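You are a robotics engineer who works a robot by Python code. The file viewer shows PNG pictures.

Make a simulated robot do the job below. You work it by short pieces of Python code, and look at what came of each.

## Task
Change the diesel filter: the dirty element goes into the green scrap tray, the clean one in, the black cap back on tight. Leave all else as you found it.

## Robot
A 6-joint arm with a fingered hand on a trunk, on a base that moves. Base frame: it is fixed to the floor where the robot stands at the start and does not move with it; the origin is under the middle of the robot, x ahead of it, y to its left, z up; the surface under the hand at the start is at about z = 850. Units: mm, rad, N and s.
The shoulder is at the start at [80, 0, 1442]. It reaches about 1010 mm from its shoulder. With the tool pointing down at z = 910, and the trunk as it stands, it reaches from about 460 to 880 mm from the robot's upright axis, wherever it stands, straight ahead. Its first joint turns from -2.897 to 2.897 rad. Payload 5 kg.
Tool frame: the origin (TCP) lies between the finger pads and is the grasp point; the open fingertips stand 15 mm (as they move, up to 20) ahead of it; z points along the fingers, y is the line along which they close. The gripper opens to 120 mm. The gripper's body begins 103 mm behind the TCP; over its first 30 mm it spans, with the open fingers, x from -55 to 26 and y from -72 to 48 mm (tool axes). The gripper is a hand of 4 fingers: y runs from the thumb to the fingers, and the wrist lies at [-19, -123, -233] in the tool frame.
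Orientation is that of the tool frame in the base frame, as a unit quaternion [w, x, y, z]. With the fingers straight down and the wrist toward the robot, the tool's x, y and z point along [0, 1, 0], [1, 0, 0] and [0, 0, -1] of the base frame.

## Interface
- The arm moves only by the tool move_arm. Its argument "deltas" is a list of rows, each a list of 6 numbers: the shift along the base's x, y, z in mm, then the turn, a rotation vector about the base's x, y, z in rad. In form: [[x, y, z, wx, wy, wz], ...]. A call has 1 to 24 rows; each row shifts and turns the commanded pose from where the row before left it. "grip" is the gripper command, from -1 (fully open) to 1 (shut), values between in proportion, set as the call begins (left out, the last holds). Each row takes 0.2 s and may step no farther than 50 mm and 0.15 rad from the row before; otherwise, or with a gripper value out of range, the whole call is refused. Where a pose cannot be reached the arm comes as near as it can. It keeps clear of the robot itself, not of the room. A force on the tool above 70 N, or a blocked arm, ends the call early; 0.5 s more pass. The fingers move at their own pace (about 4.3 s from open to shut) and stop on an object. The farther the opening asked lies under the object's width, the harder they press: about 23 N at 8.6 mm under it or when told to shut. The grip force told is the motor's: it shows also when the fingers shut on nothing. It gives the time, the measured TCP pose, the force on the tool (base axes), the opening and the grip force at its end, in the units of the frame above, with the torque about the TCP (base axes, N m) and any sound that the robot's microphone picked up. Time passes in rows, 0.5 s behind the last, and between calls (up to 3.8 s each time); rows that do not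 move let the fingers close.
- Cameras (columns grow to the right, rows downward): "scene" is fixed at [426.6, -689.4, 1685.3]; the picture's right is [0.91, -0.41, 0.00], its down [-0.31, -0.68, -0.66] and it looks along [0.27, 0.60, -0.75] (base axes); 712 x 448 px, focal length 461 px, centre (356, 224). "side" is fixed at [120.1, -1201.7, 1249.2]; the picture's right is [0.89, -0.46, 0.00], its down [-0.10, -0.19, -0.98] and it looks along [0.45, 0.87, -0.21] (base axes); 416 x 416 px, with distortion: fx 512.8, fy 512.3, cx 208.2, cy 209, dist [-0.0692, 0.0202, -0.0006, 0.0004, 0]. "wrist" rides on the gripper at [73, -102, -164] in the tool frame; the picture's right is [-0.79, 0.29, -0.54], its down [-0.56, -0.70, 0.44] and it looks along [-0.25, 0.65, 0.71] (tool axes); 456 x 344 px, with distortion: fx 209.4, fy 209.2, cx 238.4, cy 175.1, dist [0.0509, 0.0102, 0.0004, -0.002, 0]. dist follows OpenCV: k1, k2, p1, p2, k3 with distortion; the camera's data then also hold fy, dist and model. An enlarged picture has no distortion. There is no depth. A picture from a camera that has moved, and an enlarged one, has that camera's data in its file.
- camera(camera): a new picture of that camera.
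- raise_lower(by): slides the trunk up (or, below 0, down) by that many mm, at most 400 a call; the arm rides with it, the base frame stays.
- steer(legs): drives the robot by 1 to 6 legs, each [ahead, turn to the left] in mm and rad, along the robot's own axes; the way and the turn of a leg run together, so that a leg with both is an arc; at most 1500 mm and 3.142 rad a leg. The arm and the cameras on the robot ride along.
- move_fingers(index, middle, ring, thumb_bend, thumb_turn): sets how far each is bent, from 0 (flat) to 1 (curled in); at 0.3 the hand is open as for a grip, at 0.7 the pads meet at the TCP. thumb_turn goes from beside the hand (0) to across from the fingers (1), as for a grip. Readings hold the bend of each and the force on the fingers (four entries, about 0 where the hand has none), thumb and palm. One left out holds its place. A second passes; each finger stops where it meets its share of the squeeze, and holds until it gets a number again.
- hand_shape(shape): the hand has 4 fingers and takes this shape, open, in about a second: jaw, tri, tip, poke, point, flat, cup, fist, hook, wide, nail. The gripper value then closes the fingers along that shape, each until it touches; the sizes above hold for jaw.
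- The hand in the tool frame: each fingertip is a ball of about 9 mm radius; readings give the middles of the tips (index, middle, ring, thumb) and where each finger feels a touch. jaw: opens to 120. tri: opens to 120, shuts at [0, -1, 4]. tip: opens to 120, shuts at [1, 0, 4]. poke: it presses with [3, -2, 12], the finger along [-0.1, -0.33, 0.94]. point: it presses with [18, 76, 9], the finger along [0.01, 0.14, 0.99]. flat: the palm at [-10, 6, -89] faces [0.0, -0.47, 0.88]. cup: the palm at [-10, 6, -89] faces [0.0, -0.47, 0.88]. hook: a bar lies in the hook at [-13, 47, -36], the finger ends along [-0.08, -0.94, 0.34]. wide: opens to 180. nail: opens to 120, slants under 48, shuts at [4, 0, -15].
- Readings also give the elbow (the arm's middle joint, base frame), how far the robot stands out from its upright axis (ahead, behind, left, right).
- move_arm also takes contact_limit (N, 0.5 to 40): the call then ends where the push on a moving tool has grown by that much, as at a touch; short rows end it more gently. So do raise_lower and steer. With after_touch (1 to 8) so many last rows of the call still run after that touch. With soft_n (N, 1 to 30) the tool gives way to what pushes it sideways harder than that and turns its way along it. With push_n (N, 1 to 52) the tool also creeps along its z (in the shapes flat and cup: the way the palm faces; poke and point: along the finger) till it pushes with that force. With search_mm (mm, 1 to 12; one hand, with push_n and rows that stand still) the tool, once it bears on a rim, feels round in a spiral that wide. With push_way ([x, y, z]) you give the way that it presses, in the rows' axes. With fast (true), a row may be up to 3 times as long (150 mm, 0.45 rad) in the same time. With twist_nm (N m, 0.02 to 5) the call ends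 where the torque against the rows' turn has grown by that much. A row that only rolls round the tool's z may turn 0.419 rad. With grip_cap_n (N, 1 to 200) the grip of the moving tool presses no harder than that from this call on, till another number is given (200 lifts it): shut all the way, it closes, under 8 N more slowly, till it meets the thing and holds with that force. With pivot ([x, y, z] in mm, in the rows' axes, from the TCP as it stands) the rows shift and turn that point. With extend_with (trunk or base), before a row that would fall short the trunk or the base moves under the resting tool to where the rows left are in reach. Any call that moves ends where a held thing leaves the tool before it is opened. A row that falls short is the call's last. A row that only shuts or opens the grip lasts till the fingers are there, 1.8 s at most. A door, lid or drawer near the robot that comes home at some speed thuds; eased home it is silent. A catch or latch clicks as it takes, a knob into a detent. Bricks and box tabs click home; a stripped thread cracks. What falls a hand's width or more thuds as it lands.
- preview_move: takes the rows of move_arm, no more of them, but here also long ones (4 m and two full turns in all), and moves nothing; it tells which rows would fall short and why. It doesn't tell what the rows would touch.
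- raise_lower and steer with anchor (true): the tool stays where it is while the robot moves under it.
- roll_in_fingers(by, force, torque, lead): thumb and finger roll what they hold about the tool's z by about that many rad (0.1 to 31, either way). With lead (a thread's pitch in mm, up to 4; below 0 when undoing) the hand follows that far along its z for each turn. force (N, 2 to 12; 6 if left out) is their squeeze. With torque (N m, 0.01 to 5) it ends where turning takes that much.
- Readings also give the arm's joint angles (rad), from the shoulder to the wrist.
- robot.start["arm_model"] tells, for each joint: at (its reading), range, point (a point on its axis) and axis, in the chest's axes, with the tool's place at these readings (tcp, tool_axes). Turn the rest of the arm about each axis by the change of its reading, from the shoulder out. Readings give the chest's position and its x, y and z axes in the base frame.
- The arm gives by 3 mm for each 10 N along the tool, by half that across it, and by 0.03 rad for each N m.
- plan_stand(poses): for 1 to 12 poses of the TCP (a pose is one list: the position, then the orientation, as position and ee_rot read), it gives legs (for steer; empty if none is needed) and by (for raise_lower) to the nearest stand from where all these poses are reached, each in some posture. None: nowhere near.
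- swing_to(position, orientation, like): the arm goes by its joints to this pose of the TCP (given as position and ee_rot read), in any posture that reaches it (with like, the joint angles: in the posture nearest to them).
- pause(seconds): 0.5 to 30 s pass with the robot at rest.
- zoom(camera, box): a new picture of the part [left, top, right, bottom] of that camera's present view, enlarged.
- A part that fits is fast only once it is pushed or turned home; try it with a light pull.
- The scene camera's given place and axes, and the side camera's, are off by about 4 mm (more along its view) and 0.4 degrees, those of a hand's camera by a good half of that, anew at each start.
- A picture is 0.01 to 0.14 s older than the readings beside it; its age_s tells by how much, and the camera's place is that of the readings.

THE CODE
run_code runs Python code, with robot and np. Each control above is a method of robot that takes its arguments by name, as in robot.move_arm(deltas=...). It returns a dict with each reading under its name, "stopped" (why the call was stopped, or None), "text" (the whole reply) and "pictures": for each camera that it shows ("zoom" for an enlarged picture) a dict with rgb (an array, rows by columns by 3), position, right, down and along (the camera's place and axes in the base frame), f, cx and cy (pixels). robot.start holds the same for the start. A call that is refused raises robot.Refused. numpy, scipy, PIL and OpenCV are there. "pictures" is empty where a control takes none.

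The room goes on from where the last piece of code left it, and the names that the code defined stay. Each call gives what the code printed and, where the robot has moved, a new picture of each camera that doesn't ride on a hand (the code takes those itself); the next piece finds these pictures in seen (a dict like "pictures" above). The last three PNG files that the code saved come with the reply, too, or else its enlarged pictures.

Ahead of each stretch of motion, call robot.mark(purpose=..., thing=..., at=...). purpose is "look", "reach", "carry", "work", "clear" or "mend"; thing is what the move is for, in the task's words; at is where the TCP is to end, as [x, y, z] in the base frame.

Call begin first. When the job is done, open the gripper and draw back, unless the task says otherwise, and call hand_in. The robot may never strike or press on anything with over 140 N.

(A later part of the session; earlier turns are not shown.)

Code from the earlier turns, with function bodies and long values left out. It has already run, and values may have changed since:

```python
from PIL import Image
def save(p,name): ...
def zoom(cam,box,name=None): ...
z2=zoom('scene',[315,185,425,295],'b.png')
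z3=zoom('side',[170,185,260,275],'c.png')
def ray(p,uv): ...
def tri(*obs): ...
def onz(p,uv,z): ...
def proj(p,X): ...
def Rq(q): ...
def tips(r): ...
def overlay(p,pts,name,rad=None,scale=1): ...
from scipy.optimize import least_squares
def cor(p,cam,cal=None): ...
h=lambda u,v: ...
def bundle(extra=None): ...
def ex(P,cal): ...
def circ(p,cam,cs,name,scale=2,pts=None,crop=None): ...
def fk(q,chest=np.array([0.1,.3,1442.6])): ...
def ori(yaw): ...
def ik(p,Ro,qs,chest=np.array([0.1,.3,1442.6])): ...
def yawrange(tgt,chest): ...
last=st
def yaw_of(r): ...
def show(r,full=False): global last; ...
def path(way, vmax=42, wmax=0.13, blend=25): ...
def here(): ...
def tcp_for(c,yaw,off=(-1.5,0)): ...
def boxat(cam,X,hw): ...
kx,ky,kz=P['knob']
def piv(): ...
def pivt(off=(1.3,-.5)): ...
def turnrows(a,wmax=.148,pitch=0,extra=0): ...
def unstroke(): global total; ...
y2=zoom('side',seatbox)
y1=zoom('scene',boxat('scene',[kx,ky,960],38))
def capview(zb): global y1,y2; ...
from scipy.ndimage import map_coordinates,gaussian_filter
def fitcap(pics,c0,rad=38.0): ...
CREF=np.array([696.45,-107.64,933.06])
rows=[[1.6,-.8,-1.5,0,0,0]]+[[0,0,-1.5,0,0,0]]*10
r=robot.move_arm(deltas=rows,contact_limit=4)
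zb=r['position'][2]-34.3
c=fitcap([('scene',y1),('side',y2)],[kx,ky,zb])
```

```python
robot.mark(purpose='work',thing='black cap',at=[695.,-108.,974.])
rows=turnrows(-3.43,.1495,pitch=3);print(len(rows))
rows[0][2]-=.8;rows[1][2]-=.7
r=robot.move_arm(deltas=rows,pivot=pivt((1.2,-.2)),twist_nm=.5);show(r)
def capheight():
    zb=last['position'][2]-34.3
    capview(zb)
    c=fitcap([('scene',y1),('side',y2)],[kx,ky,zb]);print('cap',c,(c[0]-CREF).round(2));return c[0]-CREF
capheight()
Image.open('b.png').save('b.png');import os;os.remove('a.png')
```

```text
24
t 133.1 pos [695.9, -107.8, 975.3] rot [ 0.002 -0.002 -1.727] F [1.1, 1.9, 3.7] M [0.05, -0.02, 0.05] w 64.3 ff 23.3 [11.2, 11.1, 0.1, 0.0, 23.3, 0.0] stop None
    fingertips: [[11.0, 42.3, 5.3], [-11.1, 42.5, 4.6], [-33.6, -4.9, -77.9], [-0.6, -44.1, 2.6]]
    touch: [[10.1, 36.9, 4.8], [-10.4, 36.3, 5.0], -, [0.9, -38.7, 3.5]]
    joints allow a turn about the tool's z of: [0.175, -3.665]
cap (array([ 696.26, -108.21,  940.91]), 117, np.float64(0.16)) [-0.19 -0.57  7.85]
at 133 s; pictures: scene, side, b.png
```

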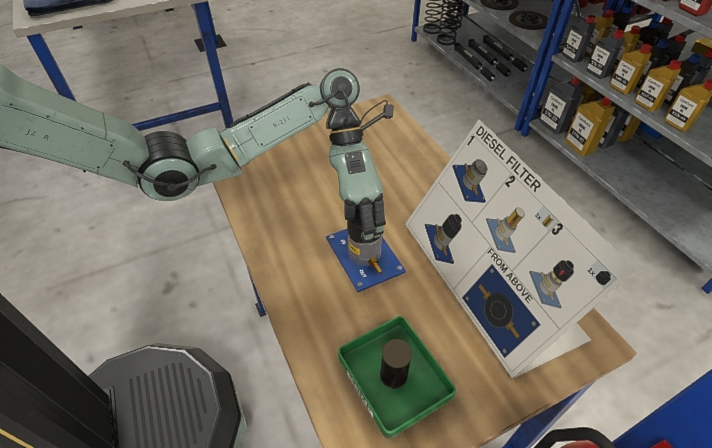

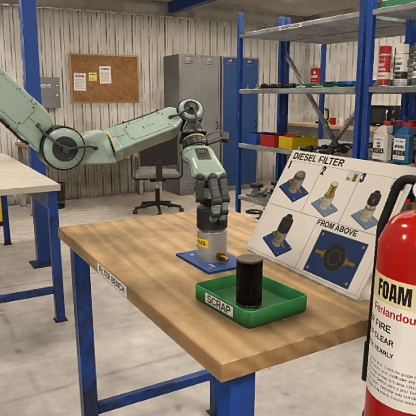

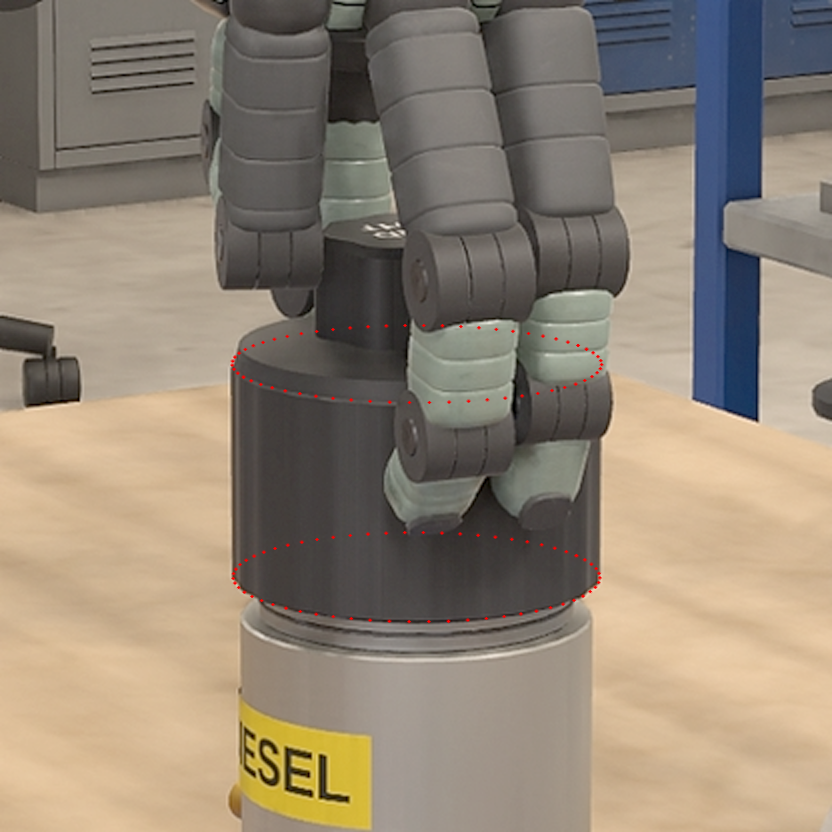

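```python
done=3.43
def instroke(tw=.5,a=3.43):
    global done
    z=last['position'][2]
    robot.mark(purpose='reach',thing='black cap',at=[698.,-108.,float(z)])
    back=1.7-yaw_of(last)[2]
    r=robot.move_arm(deltas=[[0]*6]+turnrows(back,.3),grip=-0.55,pivot=pivt((1.2,-.2)));show(r)
    assert r['stopped'] is None and np.linalg.norm(np.array(r['position'][:2])-[698,-108.7])<4
    r=robot.move_arm(deltas=[[0]*6],grip=1);show(r)
    y0=yaw_of(r)[2]
    robot.mark(purpose='work',thing='black cap',at=[695.,-108.,float(z-1.6)])
    r=robot.move_arm(deltas=turnrows(-a,.1495,pitch=3),pivot=pivt((1.2,-.2)),twist_nm=tw);show(r)
    done+=y0-yaw_of(r)[2]
    return r
for i in range(4):
    r=instroke();e=capheight();print('turned',done)
    if r['stopped'] or abs(np.array(r['contact_force'])).max()>9: break
os.remove('a.png')
```

```text
t 137.9 pos [698.9, -109.3, 973.2] rot [-0.003 -0.006  1.699] F [-0.4, 0.4, -0.7] M [0.03, 0.02, -0.02] w 93.6 ff 0.1 [0.0, 0.0, 0.1, 0.0, 0.0, 0.0] stop None
    fingertips: [[10.9, 56.5, 4.2], [-12.0, 56.2, 4.4], [-33.6, -8.9, -65.7], [-0.3, -57.2, 3.1]]
    joints allow a turn about the tool's z of: [3.665, -0.175]
t 139.8 pos [699.2, -110.1, 972.7] rot [-0.006 -0.003  1.693] F [0.6, 1.2, 0.4] M [-0.08, -0.02, -0.03] w 65.4 ff 23.1 [12.2, 10.7, 0.0, 0.0, 22.3, 0.0] stop None
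    mean force: [-0.1, 0.45, 0.05]
    fingertips: [[11.1, 43.2, 5.6], [-10.9, 42.4, 4.4], [-32.7, -8.4, -71.8], [-0.3, -42.7, 3.7]]
    touch: [[10.7, 37.5, 5.2], [-9.1, 37.6, 4.0], -, [-0.7, -36.0, 2.7]]
    joints allow a turn about the tool's z of: [3.665, -0.175]
t 145.0 pos [694.7, -109.0, 971.7] rot [ 0.005 -0.005 -1.735] F [-1.8, 3.2, 0.4] M [0.14, 0.0, 0.04] w 63.8 ff 22.8 [10.4, 10.9, 0.1, 0.1, 24.3, 0.0] stop None
    fingertips: [[12.4, 42.8, 3.6], [-11.1, 41.5, 3.7], [-32.5, -5.1, -77.7], [-1.1, -44.6, 3.4]]
    touch: [[10.7, 36.7, 3.3], [-8.3, 36.1, 4.7], -, [-0.9, -37.4, 3.1]]
    joints allow a turn about the tool's z of: [0.349, -3.665]
cap (array([ 694.76, -111.44,  940.08]), 118, np.float64(0.37)) [-1.69 -3.8   7.02]
turned 6.857797292726824
t 149.8 pos [698.6, -109.2, 971.5] rot [-0.006  0.     1.703] F [0.2, -0.1, 0.3] M [0.0, 0.02, 0.01] w 94.2 ff 0.1 [0.1, 0.0, 0.0, 0.0, 0.0, 0.1] stop None
    fingertips: [[12.3, 56.2, 5.3], [-11.8, 54.8, 4.8], [-32.1, -7.6, -66.2], [0.3, -57.5, 3.6]]
    joints allow a turn about the tool's z of: [3.665, -0.175]
t 151.7 pos [698.7, -109.1, 971.2] rot [-0.008  0.002  1.699] F [0.3, 0.0, 1.1] M [0.01, 0.01, 0.0] w 65.6 ff 22.7 [10.6, 11.6, 0.1, 0.1, 22.1, 0.1] stop None
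    mean force: [0.11, 0.26, -0.08]
    fingertips: [[12.0, 43.2, 5.1], [-10.7, 42.6, 3.7], [-33.3, -7.4, -71.1], [-0.1, -43.1, 4.6]]
    touch: [[11.6, 35.7, 5.5], [-9.4, 35.8, 3.6], -, [1.4, -37.1, 4.0]]
    joints allow a turn about the tool's z of: [3.665, -0.175]
t 156.9 pos [694.5, -108.6, 969.6] rot [ 0.003  0.    -1.729] F [0.7, 3.1, 0.9] M [0.12, -0.03, 0.03] w 63.6 ff 22.8 [10.4, 9.6, 0.0, 0.0, 23.2, 0.1] stop None
    fingertips: [[11.0, 41.1, 4.9], [-12.5, 40.5, 4.3], [-32.6, -4.7, -78.0], [0.5, -45.0, 3.3]]
    touch: [[9.1, 34.9, 4.1], [-9.6, 34.2, 4.4], -, [1.5, -37.5, 3.4]]
    joints allow a turn about the tool's z of: [0.349, -3.665]
cap (array([ 697.12, -106.04,  933.09]), 111, np.float64(0.26)) [0.67 1.6  0.03]
turned 10.2856066471888
t 161.3 pos [697.8, -108.8, 968.5] rot [ 0.    -0.006  1.707] F [0.4, -0.8, 0.3] M [0.0, 0.02, 0.02] w 92.0 ff 0.0 [0.0, 0.0, 0.1, 0.0, 0.0, 0.1] stop None
    fingertips: [[10.4, 55.4, 5.1], [-10.6, 54.9, 5.1], [-32.7, -8.1, -66.2], [0.2, -57.1, 2.6]]
    joints allow a turn about the tool's z of: [3.84, -0.175]
t 163.0 pos [697.4, -108.5, 968.0] rot [ 0.    -0.003  1.703] F [-0.8, 0.2, -0.3] M [-0.06, -0.01, 0.03] w 65.5 ff 23.2 [10.4, 10.4, 0.1, 0.1, 21.9, 0.1] stop None
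    mean force: [-0.09, 0.05, 0.16]
    fingertips: [[11.3, 43.8, 4.7], [-11.9, 42.9, 4.5], [-33.0, -8.4, -70.7], [0.0, -42.6, 3.4]]
    touch: [[8.8, 37.5, 5.3], [-11.2, 35.9, 5.1], -, [-0.6, -35.4, 3.1]]
    joints allow a turn about the tool's z of: [3.84, -0.175]
t 168.2 pos [695.6, -110.1, 967.0] rot [ 0.005 -0.002 -1.723] F [-1.5, 4.2, 1.6] M [0.07, 0.02, 0.03] w 64.2 ff 23.1 [11.2, 9.9, 0.1, 0.0, 23.6, 0.0] stop None
    fingertips: [[11.3, 40.7, 3.9], [-10.7, 42.4, 4.6], [-32.4, -5.2, -77.5], [-0.5, -43.8, 3.8]]
    touch: [[7.8, 35.7, 5.2], [-11.4, 34.9, 5.1], -, [-1.4, -37.7, 4.7]]
    joints allow a turn about the tool's z of: [0.349, -3.491]
cap (array([ 697.05, -106.63,  933.3 ]), 112, np.float64(0.18)) [0.6  1.01 0.24]
turned 13.711430165714965
t 173.3 pos [696.8, -108.8, 966.4] rot [-0.002 -0.005  1.699] F [-0.8, 0.3, 0.2] M [0.01, -0.01, 0.01] w 94.3 ff 0.0 [0.0, 0.0, 0.0, 0.0, 0.1, 0.0] stop None
    fingertips: [[10.8, 56.2, 4.5], [-12.3, 54.9, 5.0], [-32.9, -7.7, -64.7], [-0.1, -57.4, 3.6]]
    joints allow a turn about the tool's z of: [3.84, -0.175]
t 175.2 pos [697.3, -108.8, 966.6] rot [ 0.    -0.003  1.693] F [1.2, 1.8, -0.6] M [-0.01, -0.03, -0.01] w 65.5 ff 23.1 [11.7, 11.5, 0.1, 0.1, 21.7, 0.1] stop None
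    mean force: [0.12, 0.54, -0.09]
    fingertips: [[12.2, 42.2, 5.4], [-10.6, 41.0, 5.4], [-33.2, -8.5, -71.3], [-0.1, -43.3, 3.6]]
    touch: [[11.0, 35.9, 5.3], [-8.4, 35.5, 4.3], -, [0.9, -36.8, 4.1]]
    joints allow a turn about the tool's z of: [3.84, -0.175]
t 180.3 pos [694.8, -110.2, 964.4] rot [ 0.002 -0.002 -1.737] F [1.3, 3.3, 1.4] M [0.07, -0.01, 0.0] w 63.4 ff 22.8 [10.1, 10.1, 0.0, 0.0, 23.4, 0.1] stop None
    fingertips: [[11.7, 41.2, 4.8], [-11.0, 39.7, 3.5], [-32.8, -5.0, -78.4], [-1.5, -45.0, 3.4]]
    touch: [[10.5, 35.1, 5.1], [-10.5, 33.5, 4.2], -, [0.4, -37.4, 3.3]]
    joints allow a turn about the tool's z of: [0.349, -3.491]
cap (array([ 696.49, -107.5 ,  933.5 ]), 112, np.float64(0.24)) [0.04 0.14 0.44]
turned 17.141229971192303
at 180 s; pictures: scene, side, b.png
```

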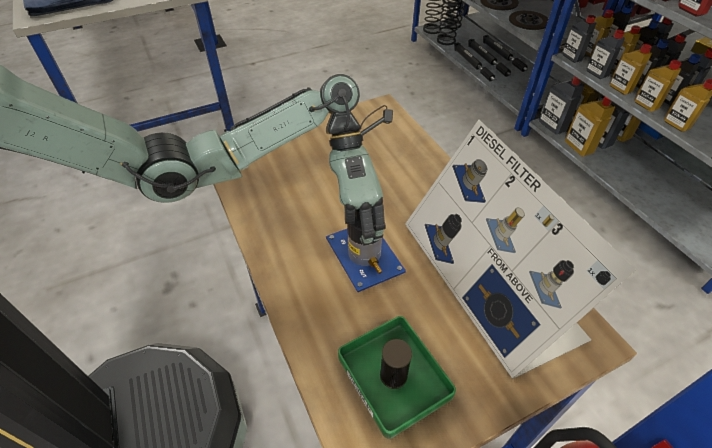

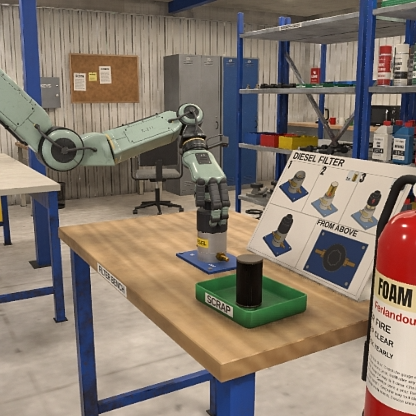

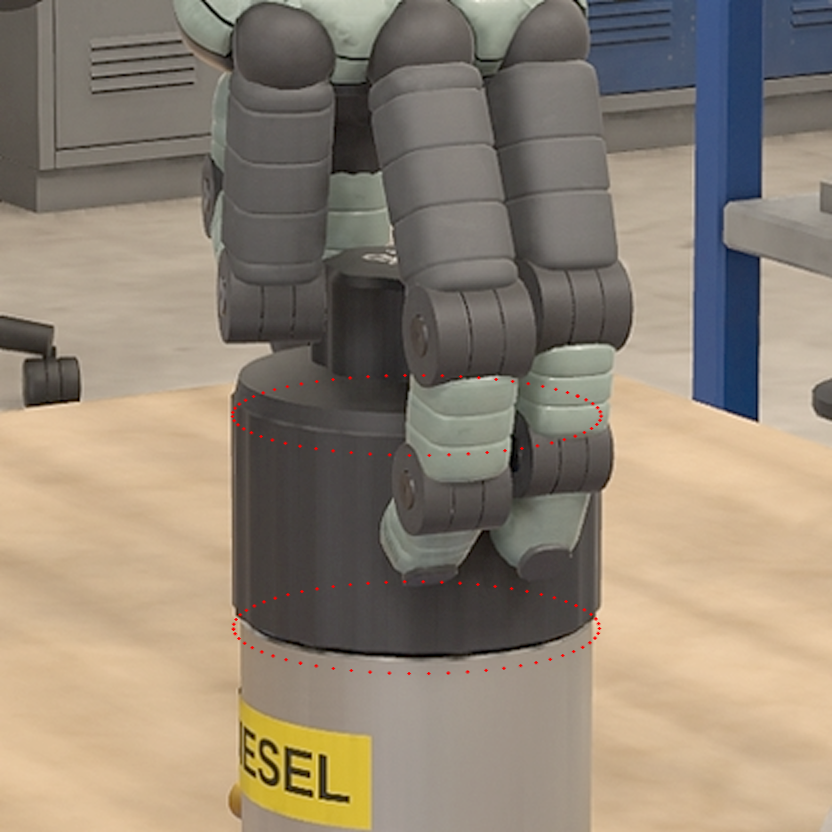

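```python
robot.mark(purpose='reach',thing='black cap',at=[698.,-108.,965.])
r=robot.move_arm(deltas=[[0]*6]+turnrows(1.7-yaw_of(last)[2],.3),grip=-0.55,pivot=pivt((1.2,-.2)));show(r)
r=robot.move_arm(deltas=[[0]*6],grip=1);show(r)
wG=zoom('wrist',[130,130,370,320]);circ(wG,'wrist',[],'a.png')
robot.mark(purpose='work',thing='black cap',at=[696.,-109.,964.])
A=[.08]+[.145]*8+[.11,.09]+[.07]*13
r=robot.move_arm(deltas=[[0,0,-a*3/6.283,0,0,-a] for a in A],pivot=pivt((1.2,0)),twist_nm=.8);show(r)
y3=zoom('wrist',[130,130,370,320]);circ(y3,'wrist',[],'c.png')
y2=zoom('side',[170,185,260,275]);circ(y2,'side',[],'b.png')
```

```text
t 184.8 pos [696.5, -109.6, 964.8] rot [ 0.002 -0.002  1.709] F [0.2, -0.1, 0.5] M [0.01, -0.04, 0.02] w 91.5 ff 0.0 [0.0, 0.0, 0.0, 0.0, 0.0, 0.0] stop None
    fingertips: [[11.7, 54.9, 4.5], [-10.1, 55.3, 4.8], [-33.3, -9.0, -65.9], [0.4, -57.7, 1.9]]
    joints allow a turn about the tool's z of: [4.189, -0.175]
t 186.5 pos [696.7, -109.6, 964.4] rot [-0.002 -0.002  1.705] F [-1.1, -0.2, -0.1] M [-0.09, -0.02, -0.03] w 65.5 ff 22.9 [11.0, 10.7, 0.2, 0.0, 21.7, 0.0] stop None
    mean force: [-0.28, 0.15, 0.15]
    fingertips: [[11.8, 43.0, 5.3], [-11.7, 43.1, 5.2], [-33.1, -7.3, -71.4], [0.3, -43.8, 3.4]]
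    touch: [[9.8, 37.2, 4.9], [-9.9, 36.5, 4.7], -, [-0.6, -36.3, 3.4]]
    joints allow a turn about the tool's z of: [4.189, -0.175]
t 191.2 pos [696.0, -107.5, 964.1] rot [ 0.01   0.001 -0.075] F [0.1, 1.9, -0.5] M [0.04, 0.06, 0.75] w 63.6 ff 22.6 [13.0, 11.4, 0.0, 0.1, 21.1, 0.0] stop stopped in row 17: the torque grew by the amount asked; the commanded pose is now the measured one
    fingertips: [[12.6, 41.6, 4.8], [-9.7, 43.3, 5.0], [-32.8, -5.2, -77.1], [-1.9, -42.8, 3.5]]
    touch: [[10.2, 36.1, 5.0], [-10.1, 37.7, 5.0], -, [-2.7, -37.7, 3.8]]
    joints allow a turn about the tool's z of: [1.92, -1.92]
    stopped in row 17: the torque grew by the amount asked; the commanded pose is now the measured one
at 191 s; pictures: scene, side, a.png, c.png, b.png
```

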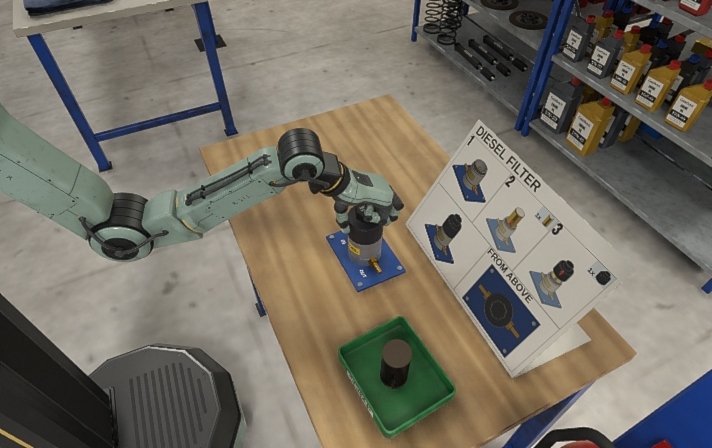

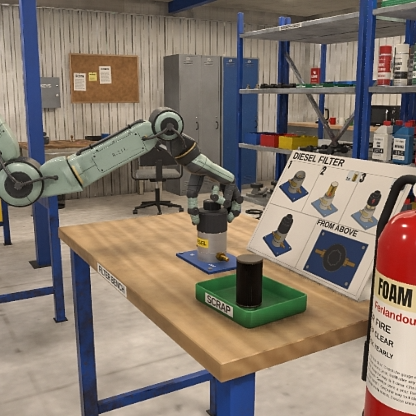

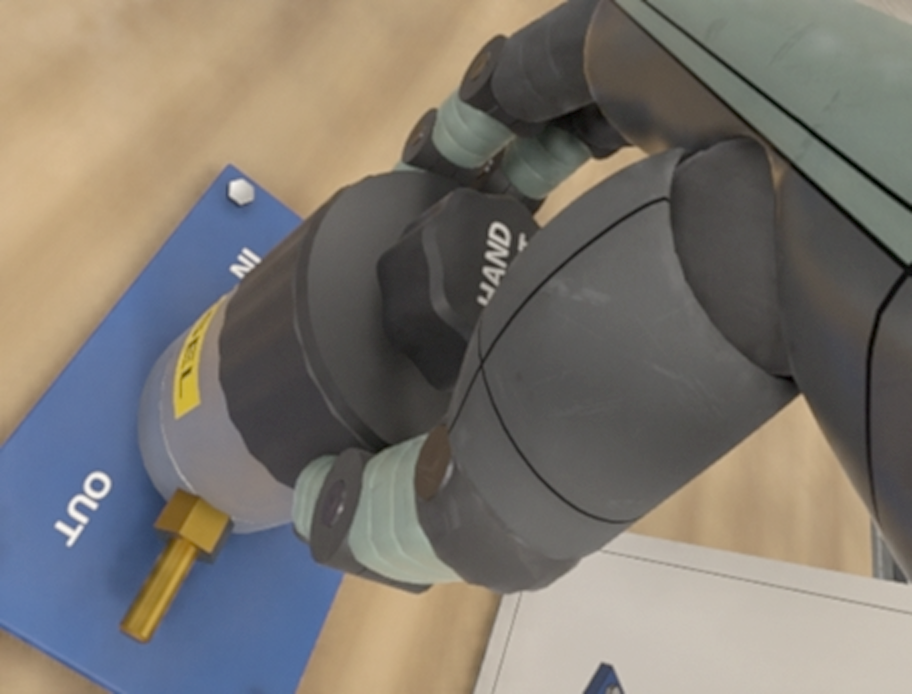

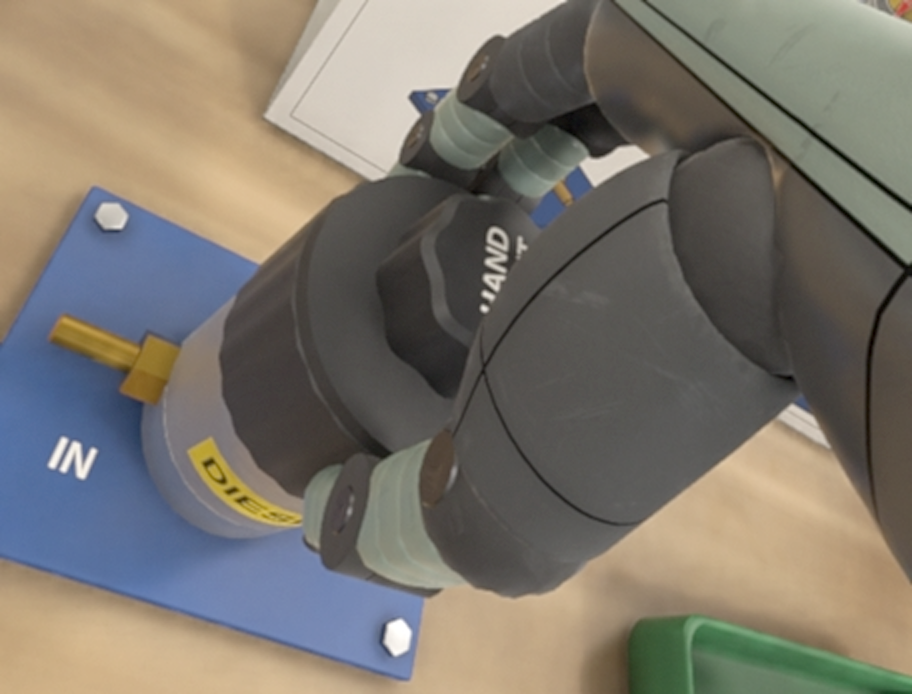

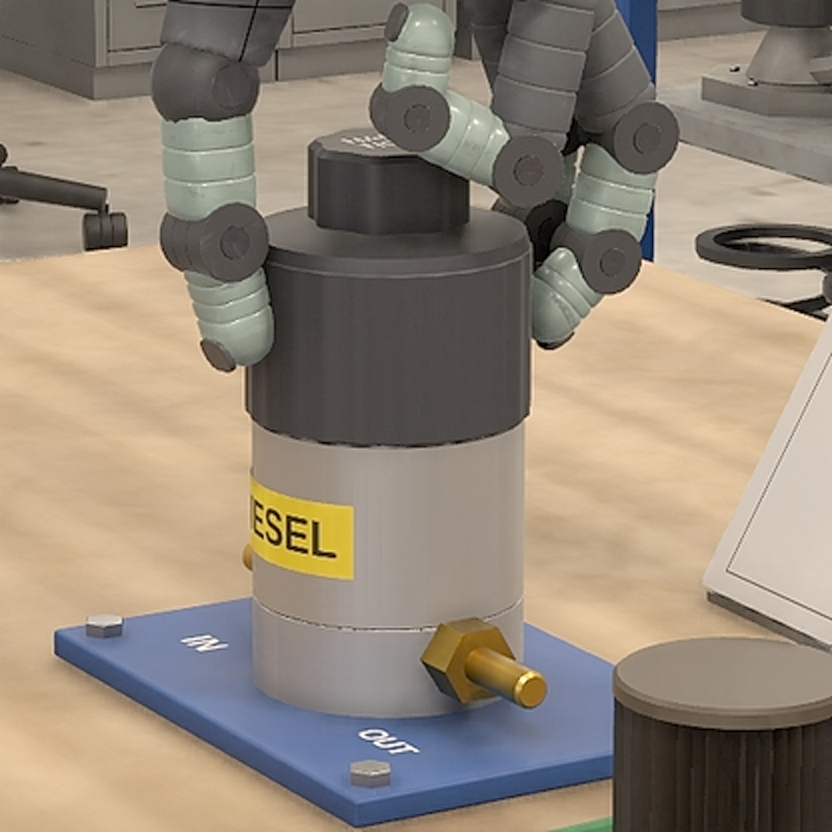

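```python
kb=boxat('side',[kx,ky,985],30)
s0=zoom('side',kb)
r=robot.move_arm(deltas=[[0,0,0,0,0,-.02]]*7,pivot=pivt((1.2,0)),twist_nm=.4);show(r)
s1=zoom('side',kb)
circ(s0,'side',[],'a.png');circ(s1,'side',[],'b.png')
y3=zoom('wrist',[130,130,370,320]);circ(y3,'wrist',[],'c.png')
```

```text
t 192.4 pos [695.6, -107.4, 963.9] rot [ 0.006 -0.003 -0.078] F [-0.7, -0.1, 0.6] M [-0.04, 0.04, 1.01] w 62.8 ff 23.3 [13.1, 11.3, 0.0, 0.0, 21.1, 0.0] stop stopped in row 3: the torque grew by the amount asked; the commanded pose is now the measured one
    fingertips: [[12.6, 41.6, 4.8], [-11.2, 43.2, 4.7], [-32.8, -5.2, -77.1], [-1.9, -42.8, 3.5]]
    touch: [[8.6, 37.2, 5.1], [-10.4, 36.9, 4.6], -, [-2.2, -35.3, 4.1]]
    joints allow a turn about the tool's z of: [1.92, -1.92]
    stopped in row 3: the torque grew by the amount asked; the commanded pose is now the measured one
at 192 s; pictures: scene, side, a.png, b.png, c.png
```

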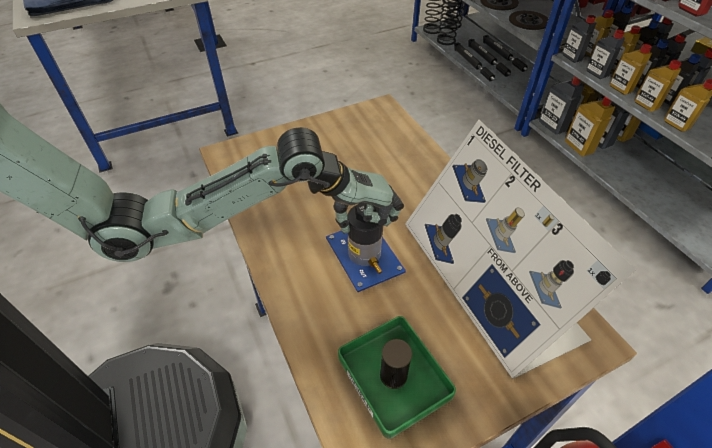

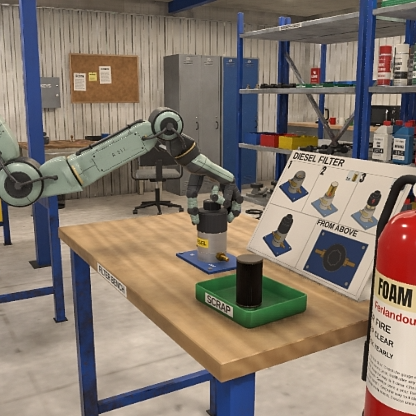

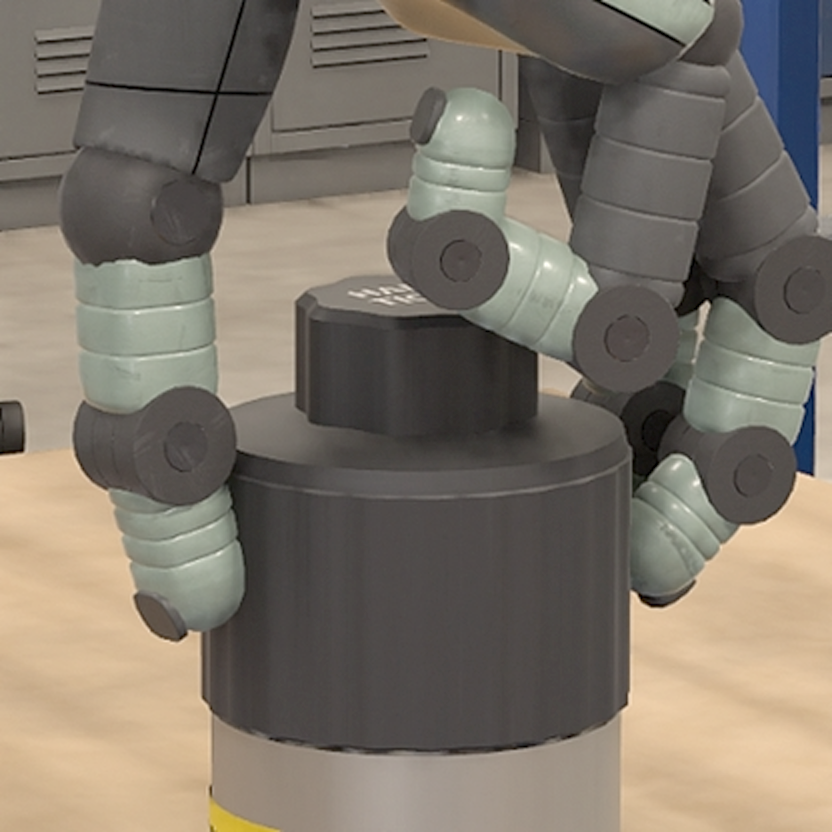

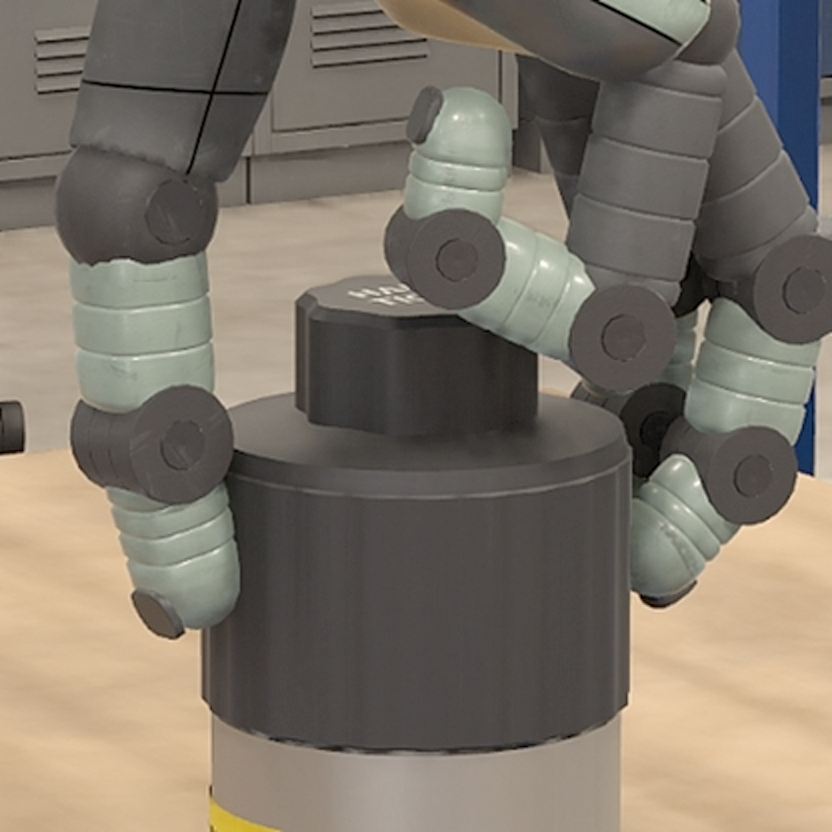

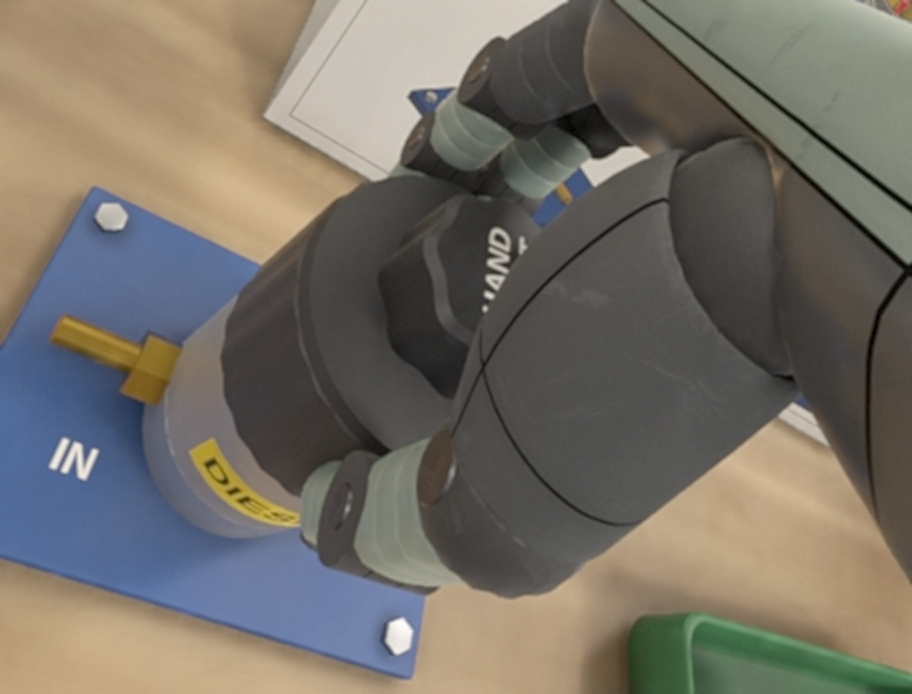

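```python
robot.mark(purpose='clear',thing='black cap',at=[620.,-70.,1130.])
r=robot.move_arm(deltas=[[0]*6],grip=-0.55);show(r)
rows=path([here(),[*here()[:2],1075,-.08],[620,-70,1130,-.08]],blend=35,vmax=36)
r=robot.move_arm(deltas=rows,grip=-1);show(r)
f2=zoom('scene',[315,185,425,295]);f3=zoom('side',[170,185,260,275])
print(fitcap([('scene',f2),('side',f3)],[kx,ky,934]),CREF)
Image.fromarray(np.hstack([z3['rgb'],f3['rgb']]).astype(np.uint8)).resize((1664,832),Image.LANCZOS).save('a.png')
save(f2,'b.png')
zoom('scene',[325,305,470,445],'c.png');
```

```text
t 194.1 pos [695.7, -107.5, 963.7] rot [ 0.008  0.    -0.11 ] F [0.6, -0.7, 0.7] M [0.01, 0.02, -0.02] w 94.3 ff 0.0 [0.0, 0.1, 0.0, 0.0, 0.0, 0.0] stop None
    mean force: [-0.16, 0.18, 0.04]
    fingertips: [[11.2, 56.4, 4.9], [-11.3, 55.9, 4.9], [-32.7, -8.6, -66.5], [0.4, -56.4, 4.3]]
    joints allow a turn about the tool's z of: [1.92, -1.92]
t 196.1 pos [622.0, -69.6, 1129.6] rot [ 0.008 -0.008 -0.081] F [0.0, 0.8, 0.3] M [0.02, 0.02, 0.01] w 115.0 ff 0.0 [0.0, 0.0, 0.0, 0.0, 0.0, 0.0] stop None
    fingertips: [[11.6, 68.8, 4.1], [-11.4, 68.7, 5.0], [-32.7, -8.6, -66.5], [-0.5, -69.5, 1.7]]
    joints allow a turn about the tool's z of: [0.524, -0.698]
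(array([ 696.52, -107.57,  933.02]), 120, np.float64(0.2)) [ 696.45 -107.64  933.06]
at 196 s; pictures: scene, side, a.png, b.png, c.png
```

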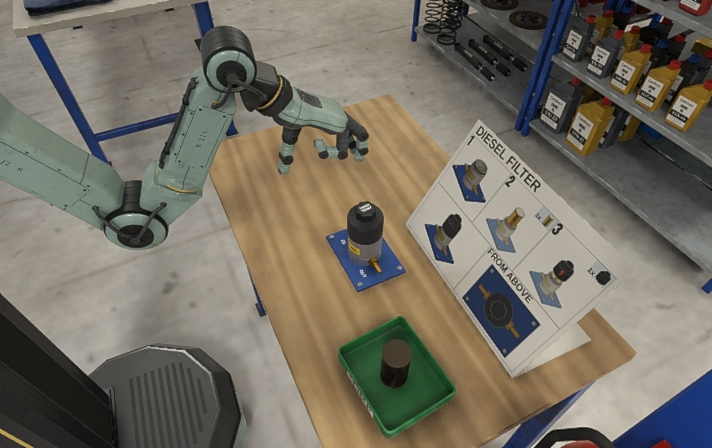

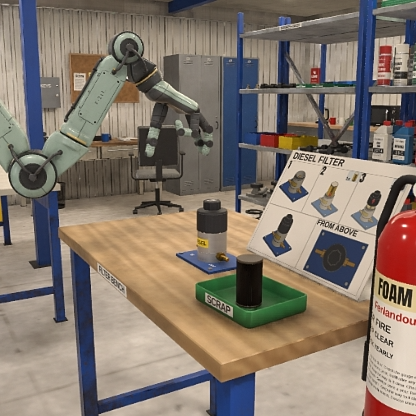

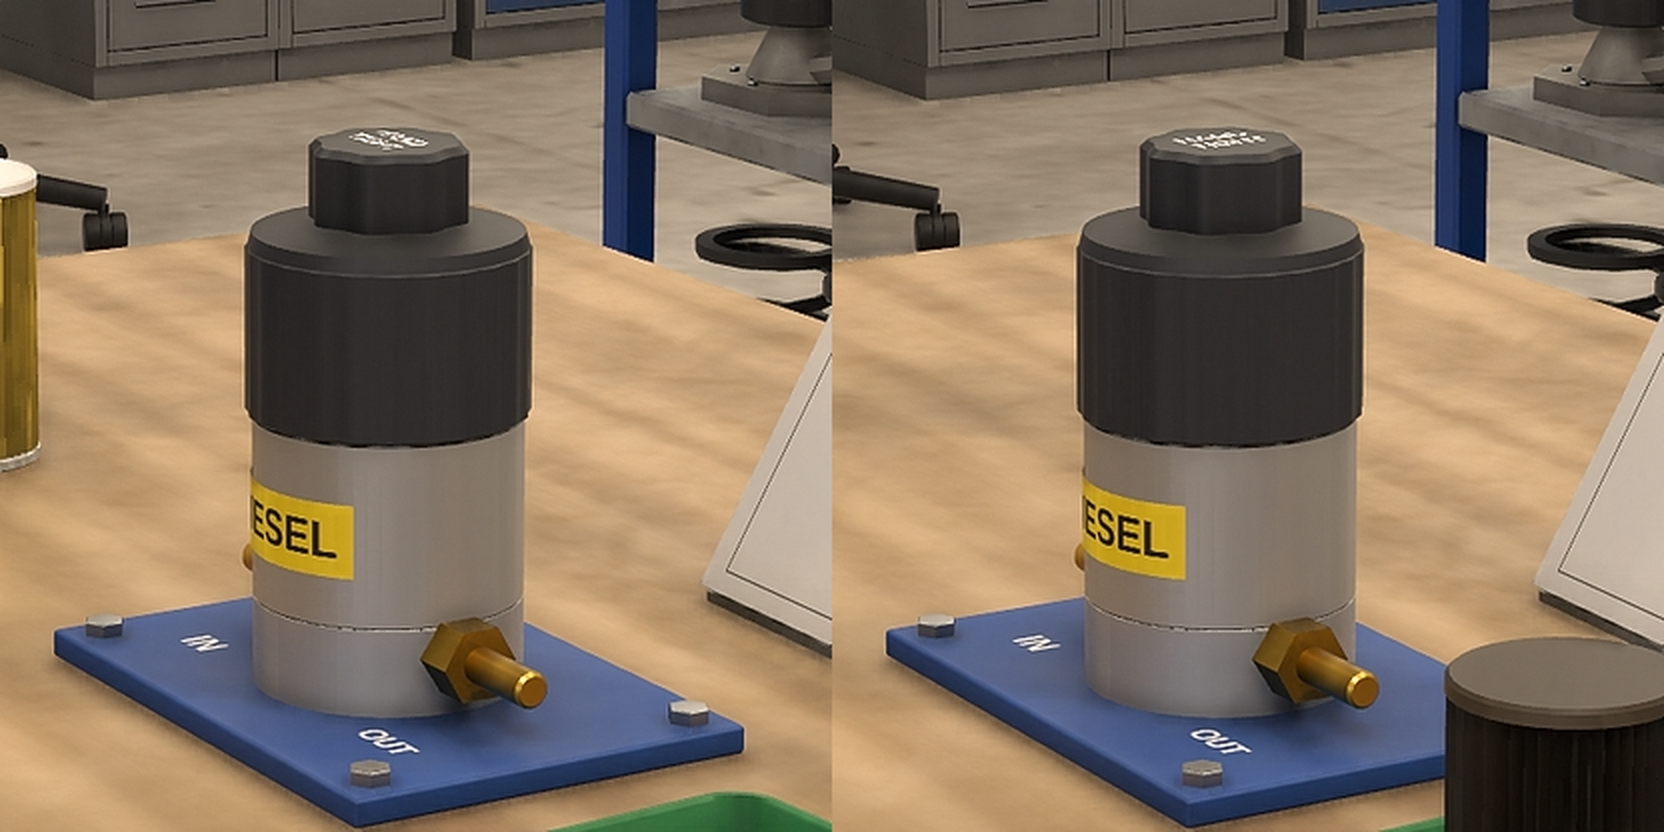

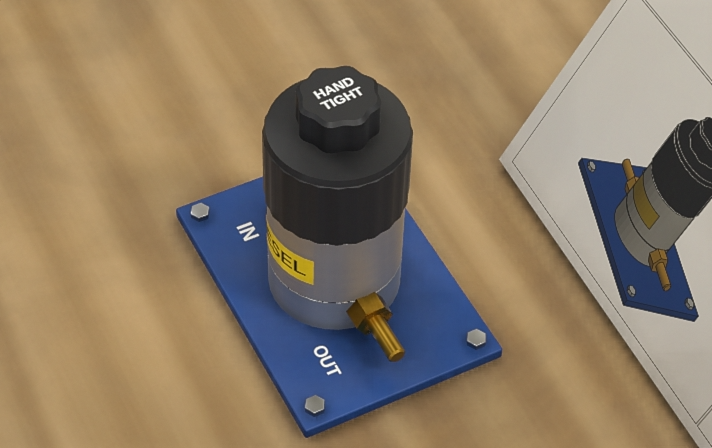

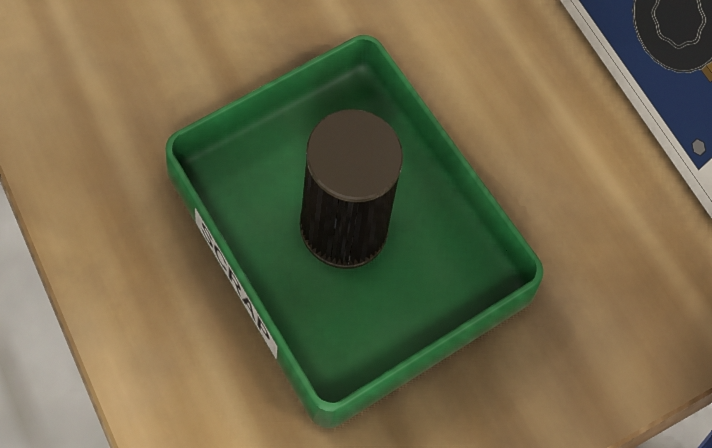

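```python
def edge(p,c0,c1,r0,r1):
    g=np.asarray(p['rgb'],float).mean(2)[r0:r1,c0:c1].mean(1);d=np.abs(np.diff(g));k=d.argmax();i=np.arange(max(k-2,0),min(k+3,len(d)))
    return r0+(d[i]*i).sum()/d[i].sum()
pm=f3['f']/np.dot(np.array([kx,ky,980])-f3['position'],f3['along'])
for b in [(180,205,58,67),(135,150,98,114),(240,252,98,114),(180,210,131,143)]:
    print(b,round((edge(z3,*b)-edge(f3,*b))/pm,2),'mm higher than at the start')
```

```text
(180, 205, 58, 67) 0.23 mm higher than at the start
(135, 150, 98, 114) 0.01 mm higher than at the start
(240, 252, 98, 114) -0.0 mm higher than at the start
(180, 210, 131, 143) 0.01 mm higher than at the start
at 196 s; pictures: none, as the robot has not moved
```

Request:
hand_in()

```text
Handed in.
```

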